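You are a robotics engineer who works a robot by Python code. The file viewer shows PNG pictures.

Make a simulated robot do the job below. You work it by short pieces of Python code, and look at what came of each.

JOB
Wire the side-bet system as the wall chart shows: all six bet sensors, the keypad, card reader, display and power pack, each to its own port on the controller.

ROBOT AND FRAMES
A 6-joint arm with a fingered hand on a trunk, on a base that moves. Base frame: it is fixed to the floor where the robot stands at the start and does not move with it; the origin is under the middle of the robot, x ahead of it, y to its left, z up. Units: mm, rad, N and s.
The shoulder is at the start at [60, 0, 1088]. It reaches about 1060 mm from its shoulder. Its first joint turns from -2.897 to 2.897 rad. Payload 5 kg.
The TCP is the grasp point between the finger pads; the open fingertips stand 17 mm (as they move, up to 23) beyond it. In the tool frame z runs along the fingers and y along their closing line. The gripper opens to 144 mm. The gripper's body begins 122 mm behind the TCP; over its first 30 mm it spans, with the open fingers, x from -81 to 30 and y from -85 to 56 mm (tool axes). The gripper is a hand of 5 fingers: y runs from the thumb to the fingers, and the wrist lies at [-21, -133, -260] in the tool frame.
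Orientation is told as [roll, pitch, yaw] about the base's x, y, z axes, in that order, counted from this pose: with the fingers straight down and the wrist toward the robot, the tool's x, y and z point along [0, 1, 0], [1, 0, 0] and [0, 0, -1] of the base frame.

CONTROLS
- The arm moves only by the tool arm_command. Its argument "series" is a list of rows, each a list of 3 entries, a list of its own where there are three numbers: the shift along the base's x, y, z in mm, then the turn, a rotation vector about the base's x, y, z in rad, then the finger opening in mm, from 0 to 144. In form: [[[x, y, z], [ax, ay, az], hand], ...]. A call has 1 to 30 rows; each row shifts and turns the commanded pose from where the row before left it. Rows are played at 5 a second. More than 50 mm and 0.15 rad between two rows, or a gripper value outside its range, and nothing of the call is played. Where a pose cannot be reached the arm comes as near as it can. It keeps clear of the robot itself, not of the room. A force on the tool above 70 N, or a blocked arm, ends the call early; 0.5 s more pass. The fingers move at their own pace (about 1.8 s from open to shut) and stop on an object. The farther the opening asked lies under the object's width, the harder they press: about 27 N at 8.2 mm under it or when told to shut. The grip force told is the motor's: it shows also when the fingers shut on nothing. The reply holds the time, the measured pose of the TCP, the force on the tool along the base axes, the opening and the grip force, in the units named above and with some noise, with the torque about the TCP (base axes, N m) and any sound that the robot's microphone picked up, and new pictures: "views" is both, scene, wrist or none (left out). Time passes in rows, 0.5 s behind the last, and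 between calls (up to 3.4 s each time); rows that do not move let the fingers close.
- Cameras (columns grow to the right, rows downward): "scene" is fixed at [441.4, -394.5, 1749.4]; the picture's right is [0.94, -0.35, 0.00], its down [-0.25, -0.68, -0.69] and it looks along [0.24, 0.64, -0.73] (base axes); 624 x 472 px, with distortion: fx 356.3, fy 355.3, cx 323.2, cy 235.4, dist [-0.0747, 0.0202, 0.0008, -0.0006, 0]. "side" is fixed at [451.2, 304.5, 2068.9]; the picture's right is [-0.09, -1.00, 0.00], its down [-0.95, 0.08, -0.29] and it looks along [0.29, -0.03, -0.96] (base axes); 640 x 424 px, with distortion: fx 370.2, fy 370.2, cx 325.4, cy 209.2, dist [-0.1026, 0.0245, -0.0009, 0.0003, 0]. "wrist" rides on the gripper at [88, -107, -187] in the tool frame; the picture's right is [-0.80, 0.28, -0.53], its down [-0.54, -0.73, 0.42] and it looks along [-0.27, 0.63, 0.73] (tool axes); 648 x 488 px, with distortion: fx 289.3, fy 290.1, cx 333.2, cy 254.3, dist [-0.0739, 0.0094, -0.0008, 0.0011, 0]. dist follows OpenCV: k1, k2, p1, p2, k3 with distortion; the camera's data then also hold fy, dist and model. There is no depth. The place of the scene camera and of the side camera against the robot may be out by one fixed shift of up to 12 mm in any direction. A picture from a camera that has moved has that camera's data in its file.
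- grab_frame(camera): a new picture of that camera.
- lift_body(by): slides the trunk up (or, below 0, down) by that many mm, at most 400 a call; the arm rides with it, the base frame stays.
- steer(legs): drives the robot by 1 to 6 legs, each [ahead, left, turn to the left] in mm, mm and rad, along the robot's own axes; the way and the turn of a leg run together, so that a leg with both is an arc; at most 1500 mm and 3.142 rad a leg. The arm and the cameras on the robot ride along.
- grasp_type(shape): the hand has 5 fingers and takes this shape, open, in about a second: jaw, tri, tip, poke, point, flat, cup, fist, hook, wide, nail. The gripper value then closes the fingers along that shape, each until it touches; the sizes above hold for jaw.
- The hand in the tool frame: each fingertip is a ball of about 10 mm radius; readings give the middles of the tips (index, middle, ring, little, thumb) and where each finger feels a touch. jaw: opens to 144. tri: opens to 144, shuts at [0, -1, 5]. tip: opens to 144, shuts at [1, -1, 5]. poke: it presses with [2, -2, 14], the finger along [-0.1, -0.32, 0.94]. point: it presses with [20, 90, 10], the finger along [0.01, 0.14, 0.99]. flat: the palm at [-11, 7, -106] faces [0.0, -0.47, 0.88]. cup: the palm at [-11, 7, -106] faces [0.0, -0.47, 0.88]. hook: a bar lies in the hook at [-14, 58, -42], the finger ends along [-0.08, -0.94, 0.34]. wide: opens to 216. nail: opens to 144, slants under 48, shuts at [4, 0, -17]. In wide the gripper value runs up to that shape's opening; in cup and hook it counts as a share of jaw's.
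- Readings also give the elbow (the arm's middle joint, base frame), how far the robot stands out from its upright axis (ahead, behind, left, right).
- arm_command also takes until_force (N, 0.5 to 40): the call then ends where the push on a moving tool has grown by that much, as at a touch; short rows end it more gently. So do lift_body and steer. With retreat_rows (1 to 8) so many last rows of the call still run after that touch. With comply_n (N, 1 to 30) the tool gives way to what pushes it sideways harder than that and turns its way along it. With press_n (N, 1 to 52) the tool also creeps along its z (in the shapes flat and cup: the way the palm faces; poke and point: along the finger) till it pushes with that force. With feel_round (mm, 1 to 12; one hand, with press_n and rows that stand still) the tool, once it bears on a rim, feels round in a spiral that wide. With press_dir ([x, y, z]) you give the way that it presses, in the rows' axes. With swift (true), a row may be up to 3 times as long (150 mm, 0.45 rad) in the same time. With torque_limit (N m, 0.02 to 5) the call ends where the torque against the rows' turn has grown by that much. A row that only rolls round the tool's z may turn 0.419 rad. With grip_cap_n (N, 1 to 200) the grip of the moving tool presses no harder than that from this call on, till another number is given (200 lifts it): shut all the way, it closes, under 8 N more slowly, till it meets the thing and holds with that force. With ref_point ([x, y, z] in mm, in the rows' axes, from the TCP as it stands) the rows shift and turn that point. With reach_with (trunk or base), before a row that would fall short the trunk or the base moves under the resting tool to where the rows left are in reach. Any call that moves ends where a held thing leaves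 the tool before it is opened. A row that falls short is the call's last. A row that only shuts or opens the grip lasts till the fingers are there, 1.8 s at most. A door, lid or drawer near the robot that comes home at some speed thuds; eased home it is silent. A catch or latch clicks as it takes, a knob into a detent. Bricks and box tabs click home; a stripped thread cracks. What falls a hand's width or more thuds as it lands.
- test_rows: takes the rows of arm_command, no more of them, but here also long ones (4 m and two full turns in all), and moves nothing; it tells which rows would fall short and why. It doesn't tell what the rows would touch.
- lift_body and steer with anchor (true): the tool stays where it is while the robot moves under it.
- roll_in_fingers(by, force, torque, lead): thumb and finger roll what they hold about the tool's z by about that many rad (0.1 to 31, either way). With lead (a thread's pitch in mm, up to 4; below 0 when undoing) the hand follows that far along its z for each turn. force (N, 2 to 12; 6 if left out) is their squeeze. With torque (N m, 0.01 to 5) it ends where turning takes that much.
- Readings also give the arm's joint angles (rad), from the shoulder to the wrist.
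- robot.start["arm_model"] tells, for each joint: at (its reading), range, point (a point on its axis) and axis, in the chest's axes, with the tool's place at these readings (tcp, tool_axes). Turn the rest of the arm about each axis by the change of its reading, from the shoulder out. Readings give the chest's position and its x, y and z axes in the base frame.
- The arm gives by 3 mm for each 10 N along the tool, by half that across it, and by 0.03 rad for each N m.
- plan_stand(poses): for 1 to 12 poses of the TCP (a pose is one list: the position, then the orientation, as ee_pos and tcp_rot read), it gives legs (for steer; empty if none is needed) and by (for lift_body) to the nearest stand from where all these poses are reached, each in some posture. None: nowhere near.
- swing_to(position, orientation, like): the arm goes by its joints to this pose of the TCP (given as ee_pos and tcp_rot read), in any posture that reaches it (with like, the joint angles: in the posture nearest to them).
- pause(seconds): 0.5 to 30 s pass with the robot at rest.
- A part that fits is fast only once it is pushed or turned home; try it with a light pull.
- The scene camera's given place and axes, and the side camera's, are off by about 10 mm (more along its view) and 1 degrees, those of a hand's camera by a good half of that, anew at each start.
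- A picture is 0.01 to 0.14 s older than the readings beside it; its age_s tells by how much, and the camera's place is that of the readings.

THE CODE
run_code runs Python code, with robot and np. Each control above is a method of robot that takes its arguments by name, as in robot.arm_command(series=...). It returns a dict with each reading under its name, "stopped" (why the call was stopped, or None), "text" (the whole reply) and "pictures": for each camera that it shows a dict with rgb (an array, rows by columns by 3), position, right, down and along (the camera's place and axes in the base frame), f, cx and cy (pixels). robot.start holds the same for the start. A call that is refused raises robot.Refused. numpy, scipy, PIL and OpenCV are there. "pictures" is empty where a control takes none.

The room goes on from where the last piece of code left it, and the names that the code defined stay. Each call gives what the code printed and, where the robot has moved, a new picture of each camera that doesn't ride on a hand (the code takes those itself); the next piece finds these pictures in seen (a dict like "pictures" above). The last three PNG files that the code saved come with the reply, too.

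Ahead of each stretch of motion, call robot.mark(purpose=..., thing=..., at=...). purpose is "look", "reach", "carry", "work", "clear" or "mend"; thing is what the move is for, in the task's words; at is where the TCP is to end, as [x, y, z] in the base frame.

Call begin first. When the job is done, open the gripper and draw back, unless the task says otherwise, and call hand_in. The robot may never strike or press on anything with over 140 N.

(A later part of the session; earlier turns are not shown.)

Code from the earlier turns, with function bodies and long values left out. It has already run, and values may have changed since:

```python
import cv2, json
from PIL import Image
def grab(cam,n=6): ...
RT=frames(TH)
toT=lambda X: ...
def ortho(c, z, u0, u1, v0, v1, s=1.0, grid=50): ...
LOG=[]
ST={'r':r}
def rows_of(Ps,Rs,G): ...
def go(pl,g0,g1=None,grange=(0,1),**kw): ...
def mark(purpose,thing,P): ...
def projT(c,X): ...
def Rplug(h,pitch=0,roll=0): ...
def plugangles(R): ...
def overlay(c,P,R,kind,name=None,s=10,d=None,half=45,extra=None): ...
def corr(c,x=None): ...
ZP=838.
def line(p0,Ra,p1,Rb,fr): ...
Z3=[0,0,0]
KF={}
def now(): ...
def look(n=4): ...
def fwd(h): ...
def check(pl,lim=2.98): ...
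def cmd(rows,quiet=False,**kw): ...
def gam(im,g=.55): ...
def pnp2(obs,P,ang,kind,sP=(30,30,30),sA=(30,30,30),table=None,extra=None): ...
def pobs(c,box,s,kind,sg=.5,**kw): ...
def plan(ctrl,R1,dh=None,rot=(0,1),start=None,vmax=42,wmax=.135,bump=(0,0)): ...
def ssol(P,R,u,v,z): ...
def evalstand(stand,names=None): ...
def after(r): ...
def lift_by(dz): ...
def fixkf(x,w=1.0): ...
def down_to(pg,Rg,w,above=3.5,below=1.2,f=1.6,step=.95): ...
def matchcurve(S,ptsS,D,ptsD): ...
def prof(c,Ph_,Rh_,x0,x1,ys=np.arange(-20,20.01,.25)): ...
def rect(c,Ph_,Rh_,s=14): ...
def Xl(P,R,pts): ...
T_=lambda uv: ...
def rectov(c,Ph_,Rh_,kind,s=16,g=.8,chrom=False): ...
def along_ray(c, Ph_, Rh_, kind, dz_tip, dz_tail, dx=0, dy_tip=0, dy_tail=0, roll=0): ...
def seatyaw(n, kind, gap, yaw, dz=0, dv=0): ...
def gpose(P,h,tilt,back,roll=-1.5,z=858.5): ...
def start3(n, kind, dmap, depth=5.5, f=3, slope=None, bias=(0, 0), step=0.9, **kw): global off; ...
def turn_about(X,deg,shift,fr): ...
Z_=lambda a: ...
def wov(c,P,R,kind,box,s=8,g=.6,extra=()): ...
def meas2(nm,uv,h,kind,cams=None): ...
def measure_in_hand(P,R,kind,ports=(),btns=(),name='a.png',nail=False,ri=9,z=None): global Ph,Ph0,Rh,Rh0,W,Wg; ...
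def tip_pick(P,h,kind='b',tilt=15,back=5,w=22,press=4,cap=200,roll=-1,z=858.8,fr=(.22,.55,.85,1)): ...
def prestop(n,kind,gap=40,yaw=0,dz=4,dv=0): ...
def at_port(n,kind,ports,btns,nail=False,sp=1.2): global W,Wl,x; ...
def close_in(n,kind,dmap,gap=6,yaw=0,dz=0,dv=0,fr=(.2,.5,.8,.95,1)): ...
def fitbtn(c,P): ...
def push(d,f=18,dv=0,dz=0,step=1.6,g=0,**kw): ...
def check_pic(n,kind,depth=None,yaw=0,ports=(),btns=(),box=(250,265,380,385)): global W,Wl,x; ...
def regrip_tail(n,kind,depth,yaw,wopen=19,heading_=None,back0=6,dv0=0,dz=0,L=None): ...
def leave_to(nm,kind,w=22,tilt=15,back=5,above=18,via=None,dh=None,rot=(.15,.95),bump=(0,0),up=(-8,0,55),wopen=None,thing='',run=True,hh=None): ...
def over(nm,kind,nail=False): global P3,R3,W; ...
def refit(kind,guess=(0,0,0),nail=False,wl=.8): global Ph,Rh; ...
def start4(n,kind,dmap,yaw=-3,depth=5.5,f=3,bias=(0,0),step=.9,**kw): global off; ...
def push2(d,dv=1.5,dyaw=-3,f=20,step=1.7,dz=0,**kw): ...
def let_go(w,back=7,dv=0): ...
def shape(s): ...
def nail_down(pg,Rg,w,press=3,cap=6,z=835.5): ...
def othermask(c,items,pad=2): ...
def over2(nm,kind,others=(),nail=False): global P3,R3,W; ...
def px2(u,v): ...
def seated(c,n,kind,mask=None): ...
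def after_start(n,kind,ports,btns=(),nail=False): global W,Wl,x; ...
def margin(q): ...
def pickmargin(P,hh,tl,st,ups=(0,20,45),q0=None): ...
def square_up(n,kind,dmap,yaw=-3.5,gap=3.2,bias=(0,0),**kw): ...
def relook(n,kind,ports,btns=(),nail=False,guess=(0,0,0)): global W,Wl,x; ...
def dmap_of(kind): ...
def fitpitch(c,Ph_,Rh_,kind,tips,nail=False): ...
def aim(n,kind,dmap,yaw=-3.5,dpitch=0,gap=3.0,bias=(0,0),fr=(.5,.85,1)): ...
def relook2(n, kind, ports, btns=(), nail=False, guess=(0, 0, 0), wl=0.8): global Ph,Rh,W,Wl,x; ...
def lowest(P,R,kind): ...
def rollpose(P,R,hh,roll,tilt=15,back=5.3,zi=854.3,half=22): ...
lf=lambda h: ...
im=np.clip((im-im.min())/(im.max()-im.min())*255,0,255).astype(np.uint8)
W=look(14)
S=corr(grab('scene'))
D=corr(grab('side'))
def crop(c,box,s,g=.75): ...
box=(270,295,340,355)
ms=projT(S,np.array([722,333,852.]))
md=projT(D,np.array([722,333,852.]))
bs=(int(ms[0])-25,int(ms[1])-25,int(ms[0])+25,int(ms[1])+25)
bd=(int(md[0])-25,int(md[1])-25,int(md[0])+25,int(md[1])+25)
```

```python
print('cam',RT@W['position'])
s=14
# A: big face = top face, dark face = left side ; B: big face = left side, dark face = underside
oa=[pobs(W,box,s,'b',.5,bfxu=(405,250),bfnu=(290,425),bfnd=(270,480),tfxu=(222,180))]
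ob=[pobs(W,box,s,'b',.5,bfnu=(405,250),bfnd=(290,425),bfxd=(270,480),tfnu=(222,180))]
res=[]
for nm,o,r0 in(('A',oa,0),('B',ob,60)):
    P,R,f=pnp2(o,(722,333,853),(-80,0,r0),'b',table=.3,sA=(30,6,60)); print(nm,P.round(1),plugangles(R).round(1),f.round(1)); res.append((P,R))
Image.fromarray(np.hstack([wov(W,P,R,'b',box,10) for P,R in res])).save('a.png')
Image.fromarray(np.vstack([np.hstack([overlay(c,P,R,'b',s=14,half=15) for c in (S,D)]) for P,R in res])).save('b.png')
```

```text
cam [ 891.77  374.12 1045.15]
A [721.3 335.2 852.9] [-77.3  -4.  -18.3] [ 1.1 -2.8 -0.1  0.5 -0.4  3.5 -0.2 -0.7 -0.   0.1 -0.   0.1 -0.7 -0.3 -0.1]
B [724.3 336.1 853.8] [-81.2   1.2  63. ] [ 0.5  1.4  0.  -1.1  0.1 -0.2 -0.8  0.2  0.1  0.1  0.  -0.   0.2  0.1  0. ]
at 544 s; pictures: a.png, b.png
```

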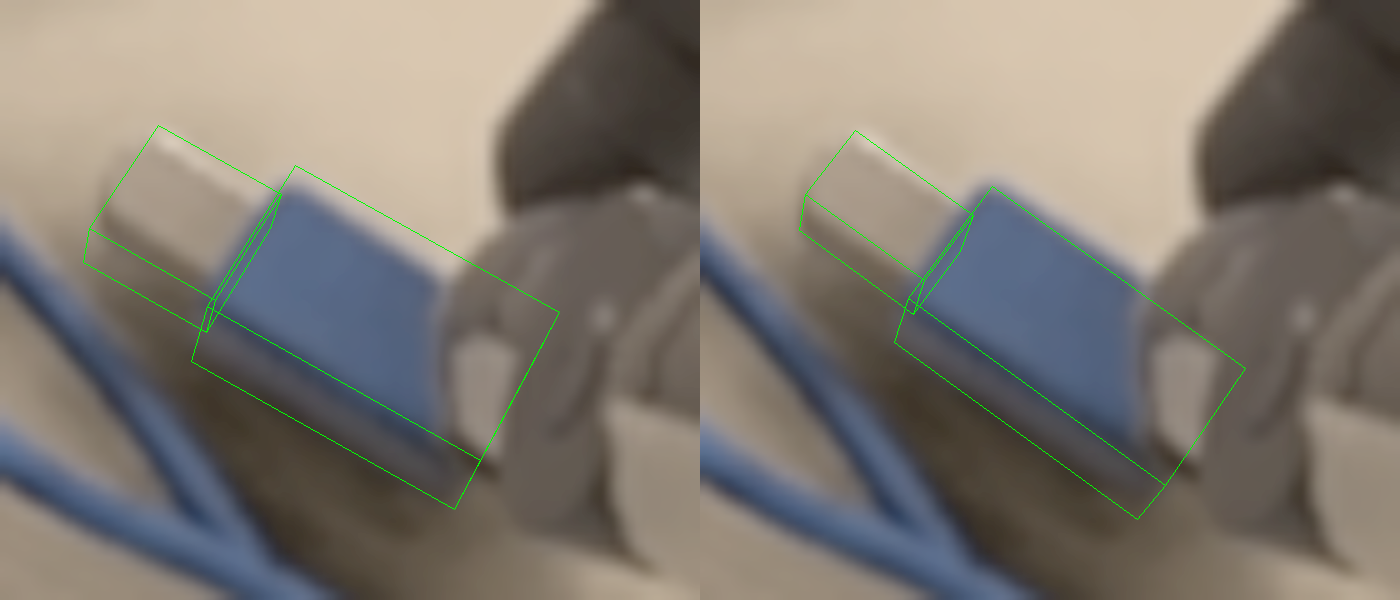

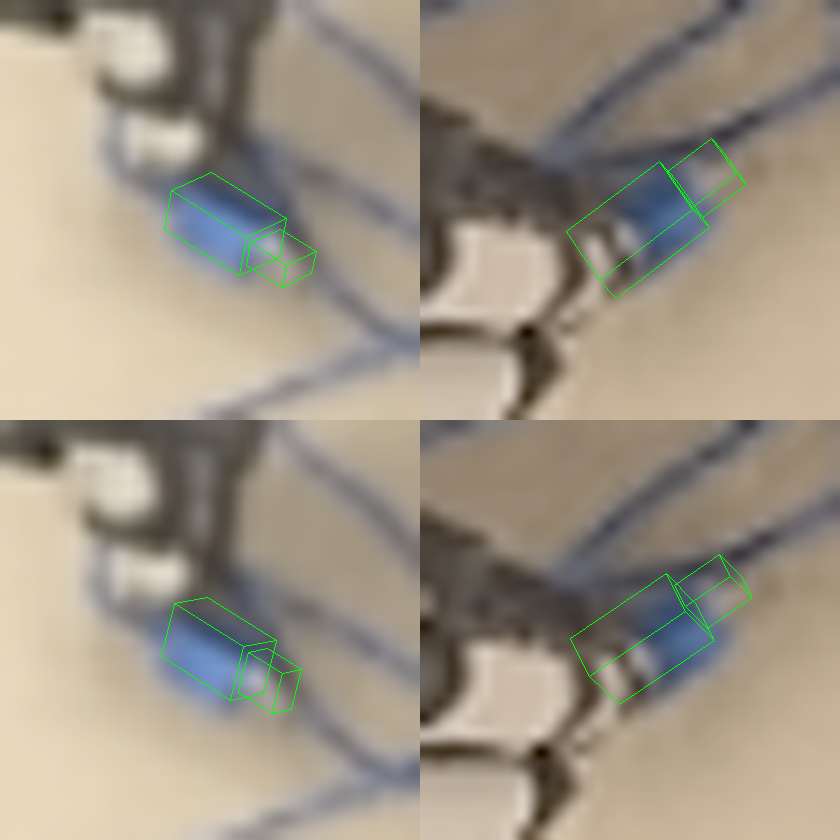

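```python
PB,RB=res[1]
def tipsT(r):
    p=toT(r['ee_pos']); ft=np.array(r['fingertips']); return ft
for rows,kw,r in LOG[-26:]:
    d=toT(np.sum([x[0] for x in rows],0)) if rows else Z3; w=np.degrees(toT(np.sum([x[1] for x in rows],0))) if rows else Z3
    tch=[l for l in r['text'].split('\n') if 'touch' in l or 'feel' in l]
    print('t%.1f'%r['time'],len(rows),'d',np.round(d,1),'w',np.round(w,0),'g',rows[-1][2] if rows else '',{k:v for k,v in kw.items() if k!='press_dir'},'stop' if r['stopped'] else '','p',toT(r['ee_pos']).round(1),'F',toT(r['wrist_force']).round(1),'w',r['gripper_width'],r['grip_force'],r['fingertips'][0],r['fingertips'][4])
print(ST['r']['text'])
```

```text
t499.2 4 d [-7.   0.   0.5] w [0. 0. 0.] g 22.5 {'grip_cap_n': 200}  p [820.4 348.9 865.4] F [ 0.  -0.4 -0.5] w 23.1 0.1 [0.5, 21.4, 6.2] [0.1, -22.9, 3.7]
t501.6 5 d [-8.6 -3.8 -2.5] w [ 7. -1. -2.] g 0 {'grip_cap_n': 3.5}  p [812.8 345.1 863.3] F [ 0.1 -0.8  2.6] w 6.9 3.5 [0.4, 13.0, 5.7] [0.3, -16.6, 4.3]
t503.2 5 d [-0.  11.5 -3.7] w [-7.  1. -2.] g 19.0 {'grip_cap_n': 3.5}  p [812.8 356.4 858.4] F [ 0.1 -1.   0.4] w 20.5 0.2 [0.3, 20.1, 5.1] [0.4, -21.7, 3.2]
t505.1 7 d [  1.2 -22.5   4. ] w [0. 0. 0.] g 23.5 {'grip_cap_n': 13}  p [812.5 333.4 862.3] F [ 0.3  0.3 -0.2] w 23.7 0.1 [1.4, 22.2, 5.4] [0.0, -22.9, 4.4]
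t506.4 4 d [-6.1 -4.6 22.4] w [ -0.  -0. -12.] g 13.0 {}  p [808.  330.4 884.6] F [0.2 0.  0.6] w 16.7 12.5 [2.5, 12.2, 3.7] [-0.2, -12.9, 3.3]
t507.6 2 d [0. 0. 0.] w [0. 0. 0.] g 13.5 {'grip_cap_n': 3}  p [807.9 330.3 884.5] F [ 0.  -0.5  0.4] w 14.5 0.1 [2.0, 17.2, 6.0] [-0.3, -17.3, 3.6]
t510.4 10 d [ 19.5  13.9 -22.1] w [0. 0. 0.] g 13.5 {'until_force': 7} stop p [824.7 344.  866.8] F [ 0.4 -0.6  3.1] w 13.1 0.0 [2.0, 17.2, 6.0] [0.3, -18.5, 4.2]
t511.5 4 d [-17.7 -10.6  13.2] w [0. 0. 0.] g 13.5 {}  p [808.7 331.1 879.7] F [-0.1  0.7  1. ] w 13.2 0.0 [1.1, 15.9, 6.1] [0.3, -18.5, 4.2]
t513.0 6 d [ 0.   0.  -7.2] w [0. 0. 0.] g 13.5 {'until_force': 1.2}  p [808.3 332.8 871.5] F [ 0.7 -0.7 -0.4] w 13.5 0.1 [0.5, 17.9, 6.2] [0.3, -18.5, 4.2]
t515.9 11 d [-3.1 -7.   0.2] w [0. 0. 0.] g 13.5 {'until_force': 1.5} stop p [806.6 326.4 874.4] F [ 1.  -0.6 -0.1] w 13.5 0.1 [0.5, 17.9, 6.2] [0.3, -18.5, 4.2]
t516.9 3 d [8.5 9.4 2. ] w [ 3. -1.  6.] g 25.0 {'grip_cap_n': 4.5}  p [813.4 334.9 874.9] F [-0.4 -0.4 -0.8] w 24.4 0.1 [1.5, 21.4, 6.3] [0.0, -23.5, 4.7]
t518.2 4 d [ -0.6  -1.3 -16.2] w [0. 0. 0.] g 25.0 {'until_force': 4}  p [811.5 333.2 860. ] F [-0.1 -0.4  0.3] w 24.4 0.2 [1.5, 21.4, 6.3] [0.0, -23.5, 4.7]
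t519.6 2 d [0. 0. 0.] w [0. 0. 0.] g 0 {'grip_cap_n': 4.5}  p [811.4 333.2 860.4] F [ 0.3 -0.6  0.4] w 17.0 4.9 [2.0, 15.1, 5.3] [0.2, -20.1, 3.2]
t520.8 15 d [-119.5   -7.6    3.3] w [ -7.  11. -94.] g 0.0 {} stop p [804.8 335.7 876.2] F [-0.2 -0.3  0.5] w 4.9 0.1 [2.0, 12.0, 6.3] [-0.3, -13.9, 4.4]
t521.5 1 d [0. 0. 0.] w [0. 0. 0.] g 25 {}  p [804.6 335.7 876. ] F [ 0.8 -0.2 -0.1] w 23.6 0.1 [0.3, 22.1, 5.8] [0.0, -23.9, 3.6]
t522.7 4 d [  1.5   4.1 -17.5] w [-2.  1. -2.] g 25.0 {'until_force': 4}  p [805.3 337.9 857.8] F [ 0.8 -0.2  4.6] w 24.4 0.0 [1.1, 22.4, 6.5] [0.0, -23.9, 3.6]
t524.5 5 d [0. 0. 0.] w [0. 0. 0.] g 0 {'press_n': 4, 'grip_cap_n': 7.5}  p [804.1 339.3 860.2] F [-0.1 -0.3  4.3] w 13.5 4.6 [1.2, 18.5, 6.4] [0.1, -17.2, 3.5]
t527.0 7 d [  3.  -18.    0.9] w [0. 0. 0.] g 25.0 {}  p [808.5 321.1 859.5] F [0.3 0.2 0.1] w 25.2 0.0 [1.7, 23.5, 6.0] [-0.3, -24.7, 4.0]
t528.7 6 d [-8.9 -3.1  7.8] w [23. -8.  4.] g 20.0 {'grip_cap_n': 6}  p [798.8 318.2 866.4] F [-1.1 -0.9 -0.8] w 20.1 0.0 [1.3, 19.5, 5.8] [-0.3, -21.2, 3.7]
t530.6 4 d [ 0.5  1.5 -1.2] w [0. 0. 0.] g 0 {'press_n': 4, 'grip_cap_n': 6}  p [799.5 320.  862.9] F [-0.6  1.2  4.6] w 10.5 4.9 [2.3, 11.6, 4.1] [-0.2, -14.8, 4.4]
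t531.9 4 d [4.1 2.9 2.1] w [-12.   5.  -6.] g 23.5 {'grip_cap_n': 6}  p [804.7 322.8 864.7] F [ 0.7  0.5 -0.4] w 22.5 0.1 [0.8, 20.9, 6.0] [0.1, -22.9, 3.8]
t533.8 5 d [ 0.6  1.3 -2.2] w [0. 0. 0.] g 0 {'press_n': 4, 'grip_cap_n': 6}  p [803.2 323.1 859.9] F [-0.3 -0.7  3.4] w 17.0 4.7 [0.3, 16.3, 5.1] [-0.3, -19.1, 4.5]
t535.7 7 d [ 0.8  1.1 -1.9] w [-11.   4.  -1.] g 0.0 {'press_n': 5, 'grip_cap_n': 11}  p [805.4 326.5 858.8] F [-0.9  2.5  6.6] w 13.8 10.8 [2.3, 14.4, 5.0] [0.7, -19.1, 3.8]
t537.0 6 d [0. 0. 0.] w [0. 0. 0.] g 0 {'press_n': 3, 'grip_cap_n': 200}  p [805.5 326.5 858.9] F [0.9 0.5 4. ] w 15.0 13.4 [2.3, 14.2, 4.8] [-0.4, -17.6, 4.3]
t539.5 10 d [27.3 24.5 27.6] w [-26.   7.  26.] g 0.0 {'grip_cap_n': 14}  p [831.1 348.3 884.5] F [-0.1 -0.1  0.1] w 7.3 5.8 [2.2, 8.3, 3.8] [0.5, -11.2, 3.1]
t543.5 21 d [-127.5  -34.2  -16.5] w [  7.  -8. -89.] g 0.0 {'grip_cap_n': 6} stop p [724.1 349.2 882.9] F [-0.3 -0.3 -0.2] w 0.0 5.6 [2.2, 6.5, 5.2] [1.6, -9.5, 2.7]
time: 543.5
ee_pos: [550.7, 585.6, 882.9]
tcp_rot: [0.23, -0.317, -2.371]
wrist_force: [-0.2, -0.4, -0.2]
torque: [0.01, 0.02, -0.02]
gripper_width: 0.0
grip_force: 5.6
shape: tip
fingertips: [[2.2, 6.5, 5.2], [-11.8, -3.2, -84.0], [-36.4, -6.3, -92.0], [-52.2, -8.5, -99.8], [1.6, -9.5, 2.7]]
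joint angles: [-0.351, 0.749, 0.0, 1.363, -1.335, 2.625, 2.061]
elbow: [360.4, 539.3, 1254.2]
joints allow a turn about the tool's z of: [0.873, -5.061]
trunk travel left (down, up): [-433.0, 157.0]
robot x, y, heading: [101.0, 340.5, 0.361]
stands out: [728.0, 319.0, 319.0, 319.0]
chest position: [99.4, 341.6, 1024.6]
chest axes: [[0.934, 0.3571, -0.0013], [-0.3572, 0.934, -0.001], [0.0009, 0.0014, 1.0]]
stopped in row 18: the held thing left the tool; the commanded pose is now the measured one
at 544 s; pictures: none, as the robot has not moved
```

```python
hB=plugangles(RB)[0]; Lf=np.cross([0,0,1.],fwd(hB))
ridge=PB+RB@[-3,7.7,6]; print('ridge',ridge.round(1))
Rg=gpose(PB,hB,15,0,-1)[1]; TH=np.array([.1,-22.6,3.8])
ball=ridge+Lf*2+[0,0,9.3]; pg=ball-Rg@TH; print(pg.round(1))
p,R=now(); pl=plan([p+[-6,-3,8],pg+[0,0,12],pg+[0,0,6]],Rg,wmax=.11)
if check(pl):
    mark('mend','Seat 2 plug',pg); r=go(pl,8,22,grange=(0,.7))
    W=look(14); m=projT(W,PB); box=(int(m[0])-35,int(m[1])-30,int(m[0])+35,int(m[1])+30); print(box,r['fingertips'])
    Image.fromarray(np.hstack([crop(W,box,10),wov(W,PB,RB,'b',box,10)])).save('a.png')
    Image.fromarray(gam(ortho(W,847,660,860,220,440,5,grid=20),.8)).save('c.png')
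```

```text
ridge [722.  339.  863.3]
[701.5 337.  876.7]
rows 6 maxerr 0.0 max dq 0.15 qmax [-0.29  0.75  1.63 -0.84  2.62  2.68] qmin [-0.35  0.51  1.36 -1.34  2.09  2.06] end [-0.29  0.51  1.63 -0.84  2.09  2.68]
t 545.8 stop None | tcp [701.97 336.7  882.33] h -81.24 z-axis [  1.29 -14.82] | [-0.4, 0.6, -0.7] [-0.01, 0.0, -0.01] 23.3 0.0 q [-0.29  0.5   1.64 -0.84  2.09  2.68]
    ["joints allow a turn about the tool's z of: [0.349, -3.142]"]
(274, 322, 344, 382) [[1.4, 19.6, 5.4], [-12.2, -5.0, -67.0], [-34.2, -10.5, -78.5], [-51.4, -11.3, -88.4], [-0.4, -22.2, 4.1]]
at 546 s; pictures: scene, side, a.png, c.png
```

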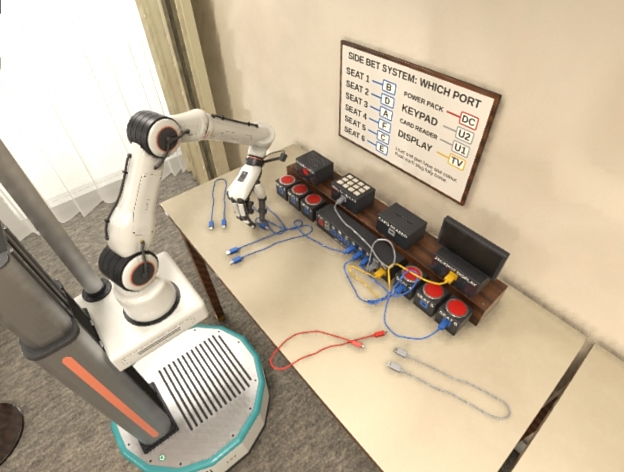

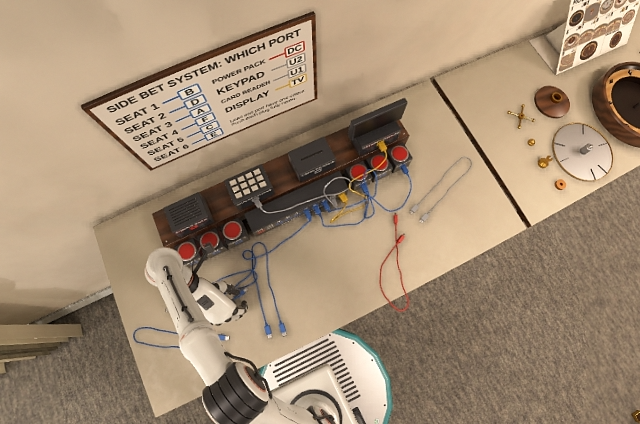

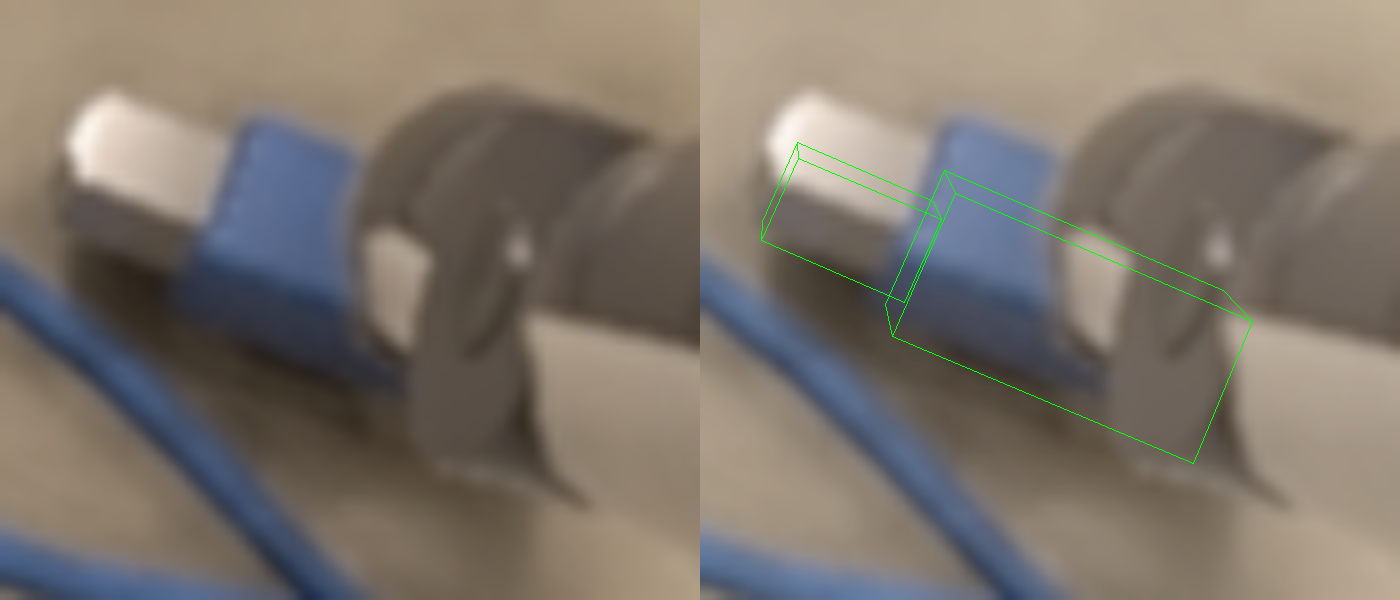

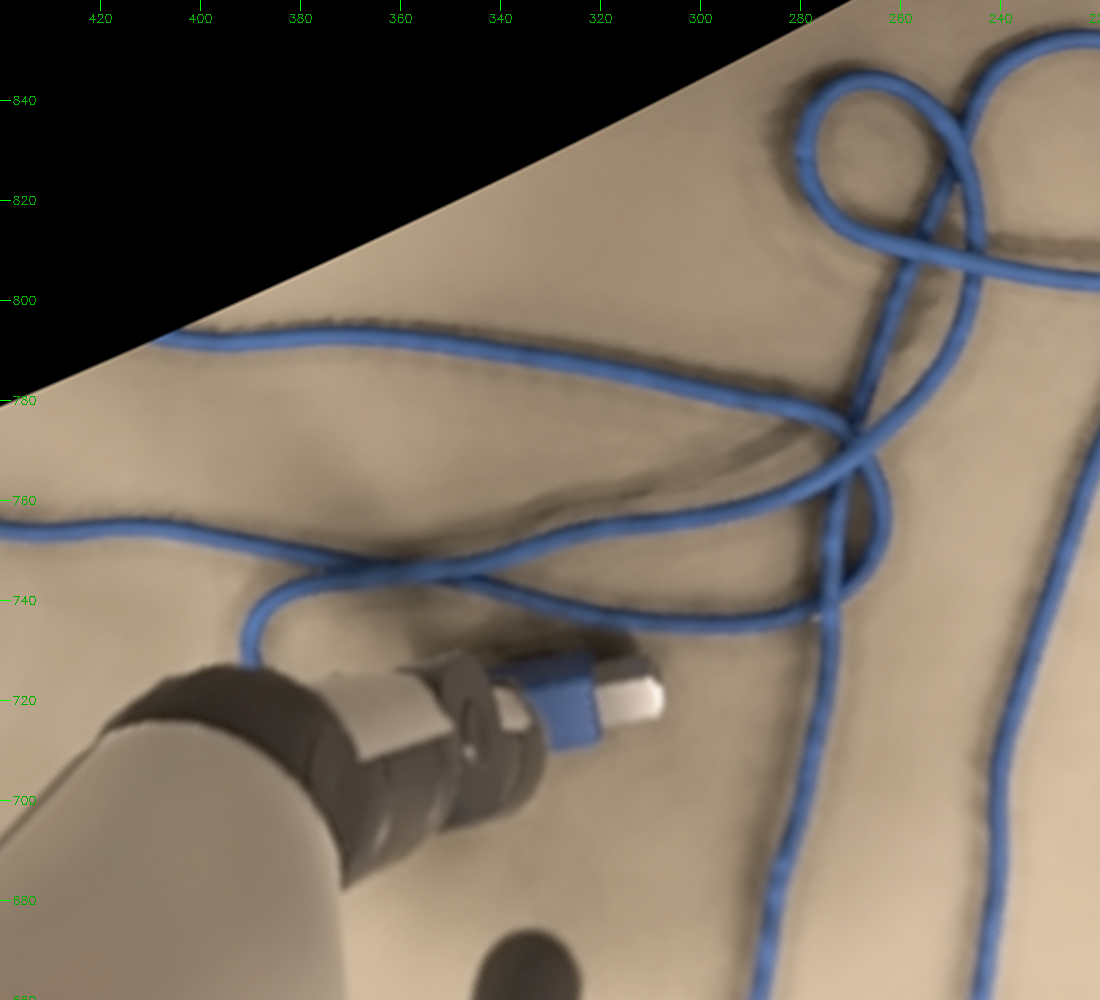

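```python
S=corr(grab('scene')); D=corr(grab('side'))
print('cam',RT@W['position'])
s=10
oa=[pobs(W,box,s,'b',.5,bfxu=(255,108),bfnu=(203,245),bfnd=(172,300),tfxu=(108,92),tfnu=(75,180),tfnd=(62,225))]
ob=[pobs(W,box,s,'b',.5,bfnu=(255,108),bfnd=(203,245),bfxd=(172,300),tfnu=(108,92),tfnd=(75,180),tfxd=(62,225))]
res=[]
for nm,o,r0 in(('A',oa,0),('B',ob,90)):
    P,R,f=pnp2(o,(722,333,853),(-80,0,r0),'b',table=.3,sA=(30,6,60)); print(nm,P.round(1),plugangles(R).round(1),f.round(1)); res.append((P,R))
Image.fromarray(np.hstack([wov(W,P,R,'b',box,10) for P,R in res])).save('a.png')
Image.fromarray(np.vstack([np.hstack([overlay(c,P,R,'b',s=14,half=15) for c in (S,D)]) for P,R in res])).save('b.png')
```

```text
cam [ 815.57  316.25 1087.09]
A [720.  334.2 851.9] [-81.2  -2.5  11.9] [ 1.5 -2.7  0.6 -0.1  0.   3.5  0.6 -3.8 -2.2  0.6 -3.   0.4 -0.1  0.  -0.  -0.  -0.4  0.2 -0.2]
B [719.8 334.4 852.4] [-79.1  -3.   89.4] [ 0.4  0.6  1.5  0.1  2.1  0.6 -1.3  0.6 -0.6 -1.5 -1.2 -1.3 -0.1  0.  -0.   0.  -0.5 -0.  -0.1]
at 546 s; pictures: a.png, b.png
```

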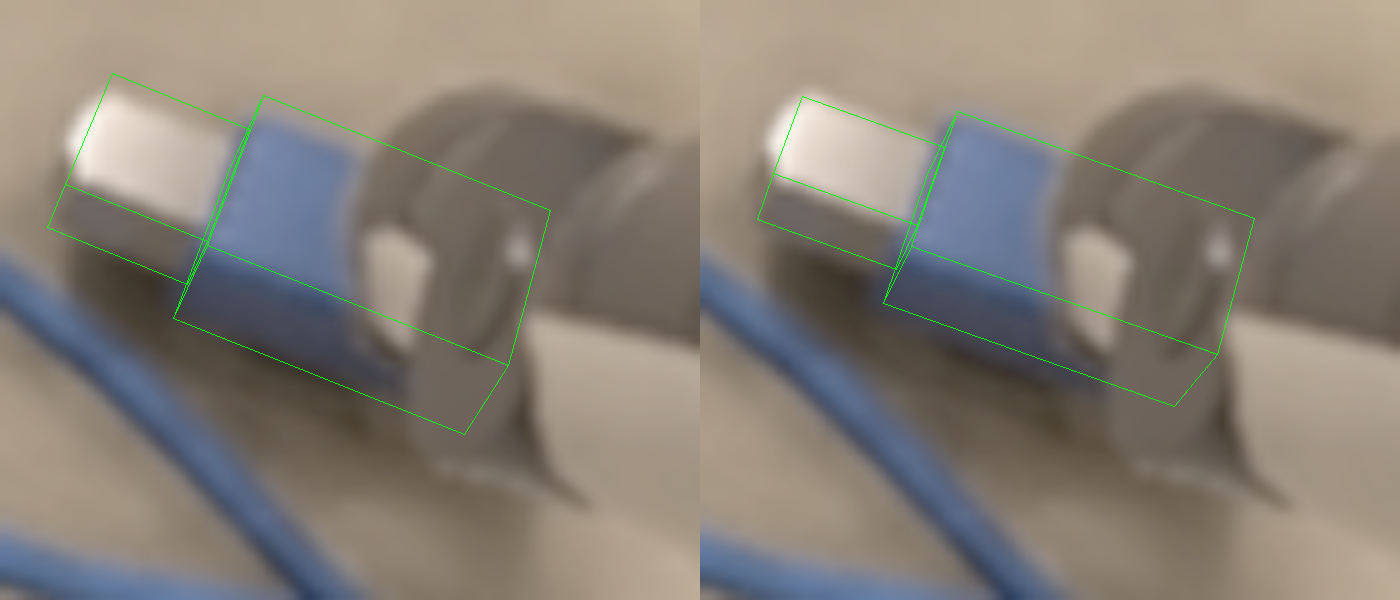

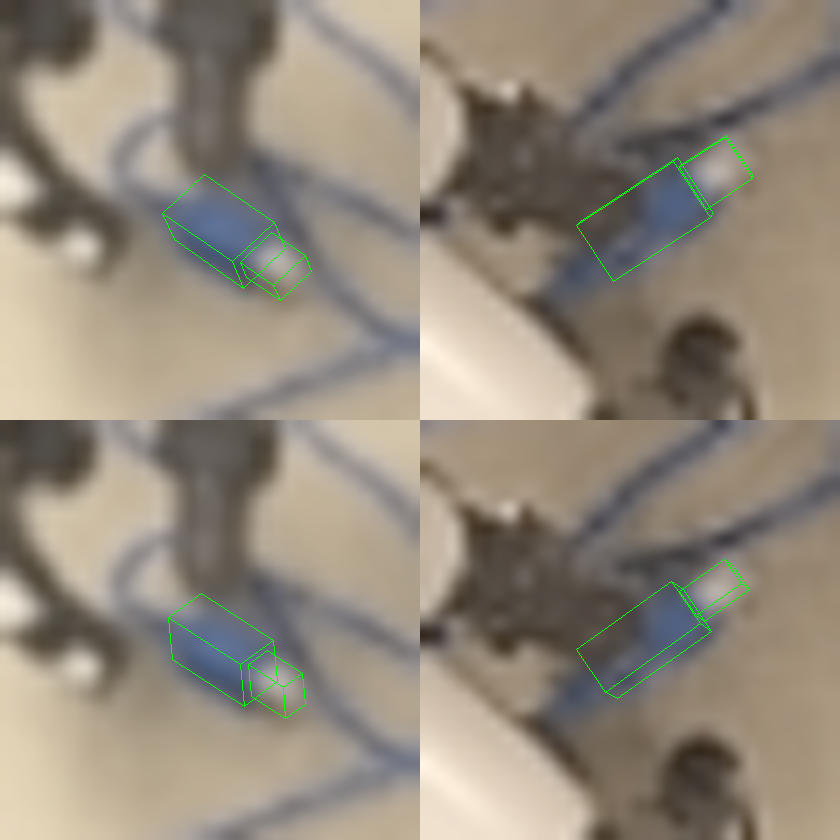

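```python
PB,RB=res[1]; PB=np.r_[PB[:2],ZP+7.7]; hB=-80.5; Lf=np.cross([0,0,1.],fwd(hB))
pg,Rg=gpose(PB-Lf*.8,hB,15,6.5,-1,859.8); p,R=now(); print(pg)
Ps=np.array([p,p+(pg-p)*[.45,.45,0],p+(pg-p)*[.9,.9,.1],p+(pg-p)*[1,1,.45],p+(pg-p)*[1,1,.8],pg]); Rs=line(p,R,pg,Rg,[.4,.8,1,1,1])[1]
mark('mend','Seat 2 plug',pg)
r=cmd(rows_of(Ps,Rs,[16.5]*6),until_force=3)
if not r['stopped']:
    r=cmd([[Z3,Z3,0]],grip_cap_n=6); print(r['fingertips'])
W=look(14); m=projT(W,PB); box=(int(m[0])-35,int(m[1])-30,int(m[0])+35,int(m[1])+30); print(box)
Image.fromarray(np.hstack([crop(W,box,10),wov(W,PB,Rplug(hB,0,90),'b',box,10)])).save('a.png')
```

```text
[716.04 342.39 859.8 ]
t 547.5 stop None | tcp [716.12 341.91 859.68] h -80.55 z-axis [  1.43 -14.85] | [0.1, 0.2, 0.4] [-0.02, 0.03, 0.0] 17.7 0.1 q [-0.29  0.57  1.59 -0.82  2.06  2.7 ]
    ["joints allow a turn about the tool's z of: [0.349, -3.142]"]
t 548.6 stop None | tcp [716.15 341.69 859.73] h -80.58 z-axis [  1.43 -14.87] | [0.5, -0.5, -0.3] [-0.01, -0.03, -0.02] 13.7 5.4 q [-0.29  0.57  1.59 -0.82  2.06  2.7 ]
    ['mean force: [0.15, 0.23, 0.37]', 'touch: [[1.8, 6.8, 5.2], -, -, -, [-0.1, -7.8, 3.5]]', "joints allow a turn about the tool's z of: [0.349, -3.142]"]
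[[1.7, 14.5, 5.0], [-12.0, -4.6, -73.3], [-35.2, -10.7, -85.3], [-51.5, -10.6, -94.0], [-0.4, -16.6, 4.0]]
(284, 291, 354, 351)
at 549 s; pictures: scene, side, a.png
```

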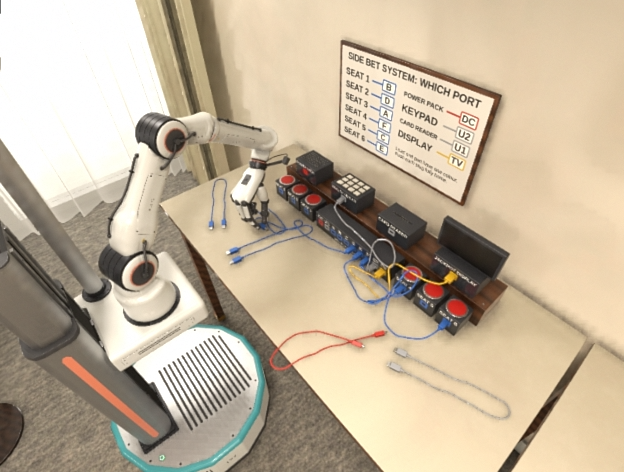

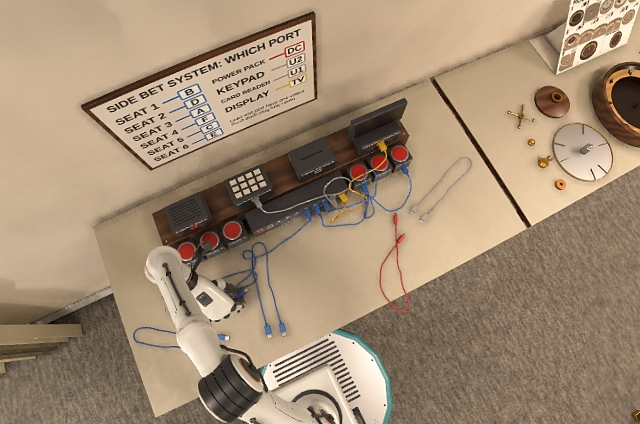

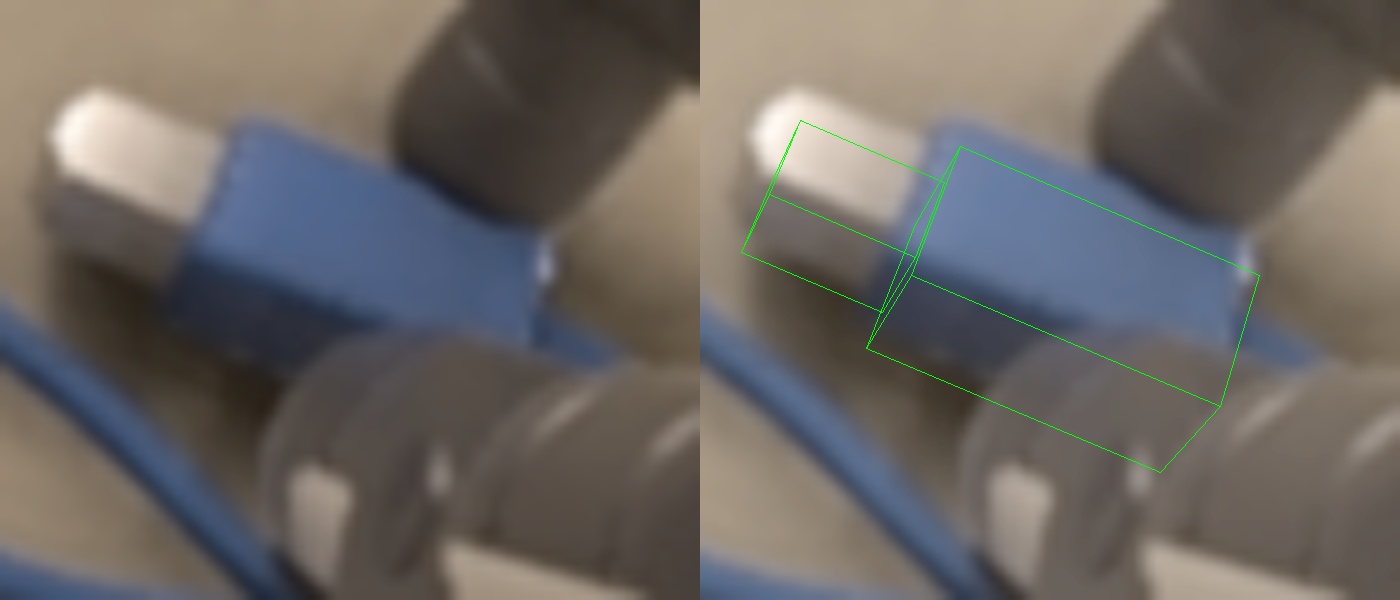

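```python
for rows,kw,r in LOG:
    t=r.get('touch')
    if t is not None and r.get('shape')=='tip' and t[0] is not None and t[4] is not None and rows and rows[-1][2]==0 and ('grip_cap_n' in kw or 'press_n' in kw):
        try:
            ft=np.array(r['fingertips']); print('t%.1f'%r['time'],'p',toT(r['ee_pos']).round(0),'w',r['gripper_width'],'F',r['grip_force'],'dist %.1f'%np.linalg.norm(ft[0]-ft[4]),t[0],t[4],kw.get('grip_cap_n'))
        except Exception as e: pass
```

```text
t15.8 p [777. -87. 858.] w 12.5 F 6.9 dist 32.5 [0.8, 6.6, 4.8] [-0.3, -10.1, 6.1] 15
t25.5 p [ 845. -192.  885.] w 8.4 F 27.0 dist 30.8 [3.2, 7.1, 5.3] [-0.2, -8.6, 4.2] 200
t37.2 p [ 583. -147.  859.] w 7.4 F 11.5 dist 33.4 [-0.6, 5.4, 8.7] [-4.1, -13.5, 11.7] 12
t114.6 p [745. 115. 878.] w 3.0 F 14.3 dist 23.1 [0.5, 3.9, 9.4] [-8.0, -14.6, 15.2] 14
t146.5 p [737. 113. 858.] w 18.1 F 7.2 dist 37.3 [1.0, 9.4, 4.9] [0.5, -10.9, 3.4] 16
t153.0 p [664.  -8. 886.] w 17.1 F 10.0 dist 36.2 [0.9, 9.7, 5.3] [0.0, -11.3, 3.8] 22
t168.5 p [ 921. -292.  965.] w 15.6 F 12.3 dist 35.0 [1.6, 11.3, 5.2] [-0.1, -9.4, 3.2] 200
t173.9 p [ 857. -294.  967.] w 14.4 F 8.4 dist 33.2 [1.8, 11.0, 4.6] [-2.5, -10.3, 4.8] 18
t187.5 p [ 790. -239.  871.] w 6.2 F 13.8 dist 27.1 [1.2, 7.0, 5.0] [1.0, -5.5, 5.0] 14
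t260.5 p [ 781. -102.  862.] w 10.5 F 26.4 dist 31.0 [0.3, 9.2, 5.1] [1.4, -7.4, 4.9] 200
t281.0 p [803. -49. 858.] w 10.6 F 26.5 dist 31.2 [0.8, 8.1, 4.5] [2.5, -7.9, 4.2] 200
t302.5 p [683.  53. 863.] w 13.1 F 26.6 dist 18.8 [-1.2, 9.6, 12.8] [-0.2, -10.2, 13.3] 200
t308.1 p [682.  58. 857.] w 15.8 F 11.0 dist 37.0 [0.2, 7.8, 6.6] [-2.7, -16.0, 9.3] 11
t312.8 p [ 773. -111.  917.] w 13.2 F 8.9 dist 35.9 [1.4, 9.3, 5.4] [-0.1, -12.6, 6.6] 20
t325.3 p [768. -53. 858.] w 16.9 F 26.8 dist 35.3 [2.3, 15.1, 9.3] [0.5, -8.4, 5.4] 30
t326.6 p [771. -51. 858.] w 16.5 F 4.5 dist 36.3 [-0.2, 12.8, 5.7] [3.2, -17.2, 12.8] 4
t327.5 p [771. -52. 857.] w 15.1 F 27.3 dist 35.4 [3.3, 11.7, 5.8] [0.9, -11.7, 7.8] 200
t336.9 p [762. -63. 858.] w 19.4 F 11.8 dist 36.6 [0.6, 9.2, 5.1] [0.6, -10.8, 5.8] 12
t342.9 p [ 723. -317.  860.] w 16.9 F 2.9 dist 37.1 [1.2, 9.3, 5.2] [0.4, -11.2, 4.5] 3
t344.2 p [ 722. -317.  860.] w 15.7 F 15.9 dist 32.8 [1.3, 9.0, 4.6] [1.3, -12.3, 4.3] 16
t369.8 p [ 832. -112.  882.] w 0.1 F 9.2 dist 22.0 [5.4, 5.4, 7.6] [1.5, -3.8, 5.2] 9
t382.0 p [ 614. -373.  866.] w 2.7 F 10.8 dist 16.5 [-0.8, 3.7, 9.5] [0.3, -6.4, 9.2] 200
t386.1 p [ 613. -372.  859.] w 9.5 F 27.0 dist 31.2 [1.8, 7.9, 4.5] [-0.1, -9.7, 6.4] 200
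t402.8 p [ 830. -351.  883.] w 8.6 F 10.0 dist 28.8 [4.9, 7.2, 5.5] [3.3, -7.2, 5.5] 12
t405.4 p [ 835. -351.  880.] w 5.6 F 27.2 dist 20.2 [5.7, 6.2, 5.7] [2.3, -3.0, 5.5] 200
t415.0 p [ 584. -345.  858.] w 11.1 F 26.7 dist 31.9 [0.5, 8.0, 4.9] [-0.4, -9.1, 4.9] 200
t455.2 p [762. 168. 858.] w 11.5 F 27.1 dist 30.3 [0.7, 6.9, 5.0] [0.3, -10.0, 4.4] 200
t481.2 p [798. 124. 858.] w 8.7 F 27.1 dist 32.6 [1.3, 6.4, 6.2] [-0.5, -10.8, 5.9] 200
t497.2 p [830. 350. 864.] w 6.8 F 5.8 dist 28.5 [0.1, 5.7, 5.4] [0.5, -11.1, 5.6] 12
t501.6 p [813. 345. 863.] w 6.9 F 3.5 dist 29.6 [-0.3, 6.8, 12.5] [-2.0, -10.0, 11.4] 3.5
t519.6 p [811. 333. 860.] w 17.0 F 4.9 dist 35.3 [2.4, 8.0, 6.8] [-1.9, -10.3, 7.1] 4.5
t524.5 p [804. 339. 860.] w 13.5 F 4.6 dist 35.8 [-0.7, 10.7, 9.9] [-1.9, -9.2, 6.0] 7.5
t530.6 p [800. 320. 863.] w 10.5 F 4.9 dist 26.5 [1.9, 6.2, 11.5] [-2.7, -8.5, 9.1] 6
t533.8 p [803. 323. 860.] w 17.0 F 4.7 dist 35.4 [-0.1, 10.0, 10.4] [-1.8, -10.3, 8.6] 6
t535.7 p [805. 326. 859.] w 13.8 F 10.8 dist 33.6 [2.0, 6.2, 7.9] [-0.5, -11.2, 7.8] 11
t537.0 p [805. 326. 859.] w 15.0 F 13.4 dist 31.9 [1.6, 7.4, 7.2] [-0.5, -11.0, 6.3] 200
t539.5 p [831. 348. 884.] w 7.3 F 5.8 dist 19.6 [-2.5, 7.9, 13.5] [-0.7, -5.0, 8.5] 14
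t548.6 p [716. 341. 860.] w 13.7 F 5.4 dist 31.2 [1.8, 6.8, 5.2] [-0.1, -7.8, 3.5] 6
at 549 s; pictures: none, as the robot has not moved
```

```python
p,R=now(); p1=p-Lf*40
Ps=np.array([p,p-Lf*8+[0,0,2],p-Lf*22+[0,0,3],p-Lf*35+[0,0,1.5],p1]); mark('mend','Seat 2 plug',p1)
r=cmd(rows_of(Ps,[R]*5,[0]*5)+[[Z3,Z3,22]])
p,R=now(); p2=p-Lf*21+[0,0,19]+fwd(hB)*2
Ps=np.array([p,p+[0,0,9],p+[0,0,17]-Lf*4,p+[0,0,20]-Lf*13,p2]); r=cmd(rows_of(Ps,[R]*5,[22]*5))
PB=PB-Lf*41.5; W=look(14); m=projT(W,PB); box=(int(m[0])-35,int(m[1])-30,int(m[0])+35,int(m[1])+30); print(box,r['fingertips'])
Image.fromarray(np.hstack([crop(W,box,10),wov(W,PB,Rplug(hB,0,90),'b',box,10)])).save('a.png')
Image.fromarray(gam(ortho(W,847,630,830,220,440,5,grid=20),.8)).save('c.png')
```

```text
t 550.7 stop None | tcp [676.67 335.21 859.8 ] h -80.63 z-axis [  1.43 -14.87] | [-0.4, -0.1, -0.3] [0.02, 0.0, 0.01] 22.8 0.1 q [-0.3   0.47  1.75 -0.77  1.98  2.76]
    ["joints allow a turn about the tool's z of: [0.349, -2.793]"]
t 551.9 stop None | tcp [655.93 329.85 878.6 ] h -80.64 z-axis [  1.45 -14.86] | [0.2, 0.1, -1.0] [0.01, -0.04, 0.03] 23.3 0.1 q [-0.3   0.39  1.82 -0.78  1.99  2.75]
    ["joints allow a turn about the tool's z of: [0.349, -2.443]"]
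(272, 322, 342, 382) [[0.3, 20.9, 5.8], [-11.1, -5.7, -68.1], [-34.6, -9.7, -79.2], [-51.8, -11.8, -87.6], [-0.7, -22.3, 4.3]]
at 552 s; pictures: scene, side, a.png, c.png
```

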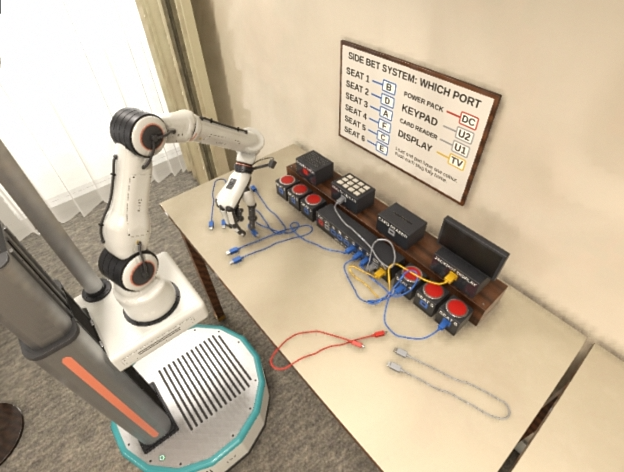

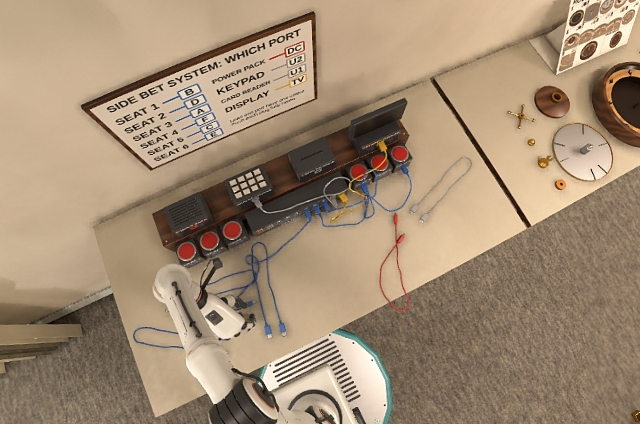

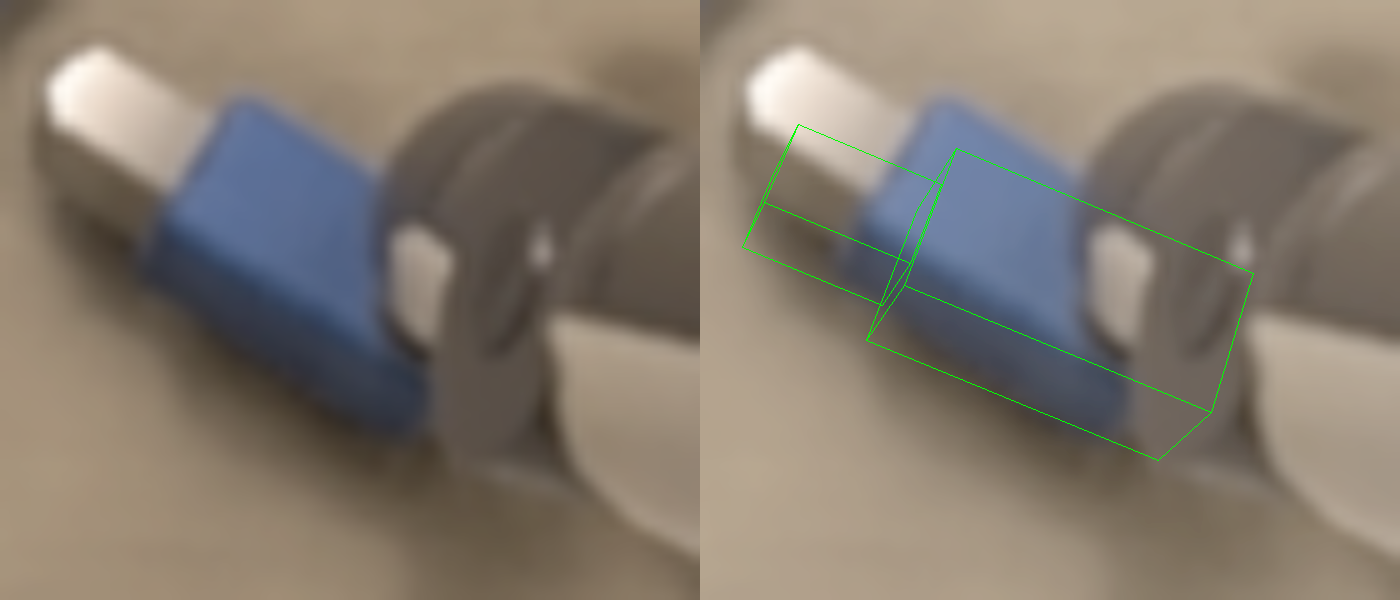

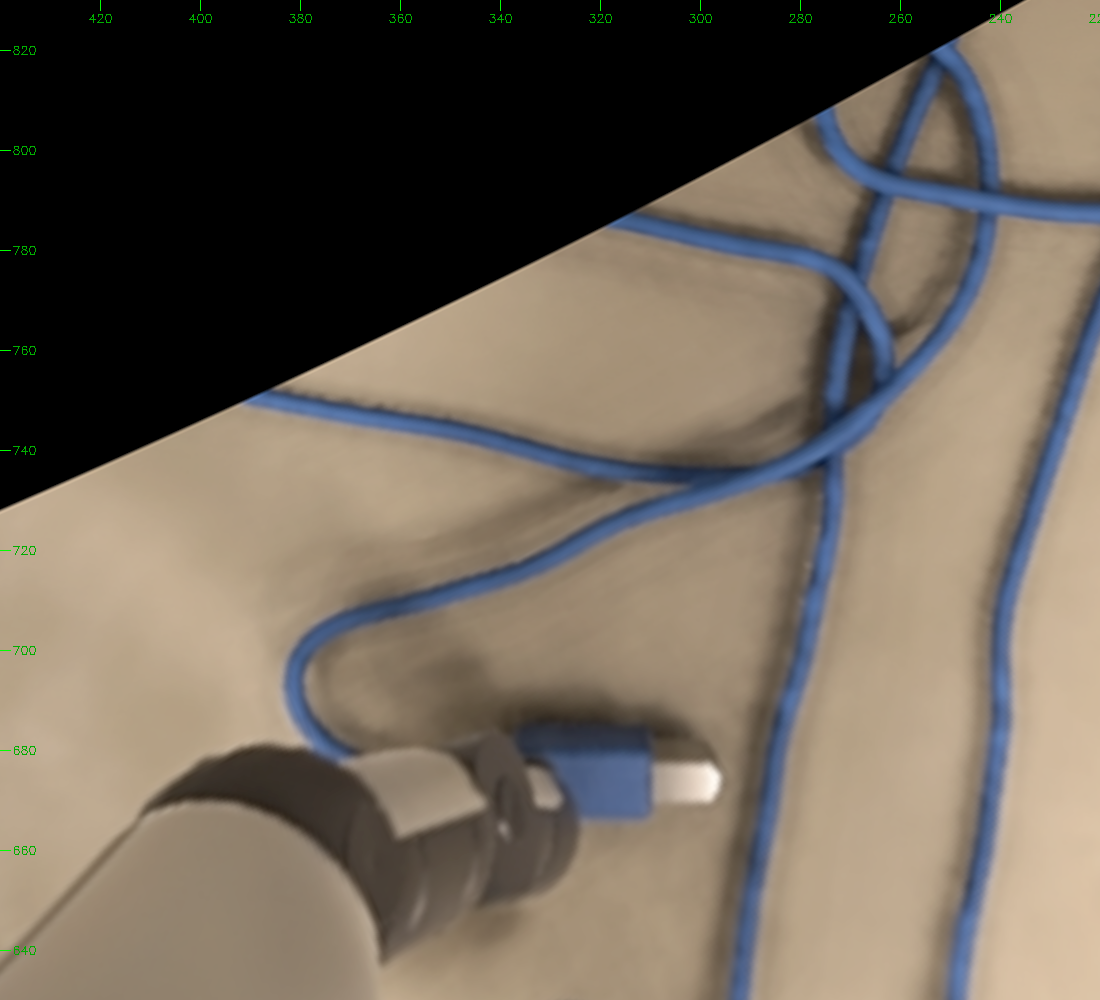

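```python
ob=[pobs(W,box,10,'b',.5,bfnu=(240,92),bfnd=(163,213),bfxd=(135,272),brxd=(405,445),tfnu=(92,45),tfnd=(48,115))]
PB,RB,f=pnp2(ob,(677,323,852),(-90,0,90),'b',table=.3,sA=(30,3,20)); print(PB.round(1),plugangles(RB).round(1),f.round(1))
Image.fromarray(wov(W,PB,RB,'b',box,10)).save('a.png')
p,R=KF['true']; print('thumb',(p+R@[-.3,-22.4,4]).round(1))
```

```text
[678.  323.6 852.1] [-91.   -1.7  89.2] [ 0.4  0.2  0.2  0.3  0.   0.4 -0.2 -0.3  0.1 -0.2 -0.5 -0.4  0.   0.   0.  -0.  -0.6 -0.  -0. ]
thumb [677.5 332.8 874. ]
at 552 s; pictures: a.png
```

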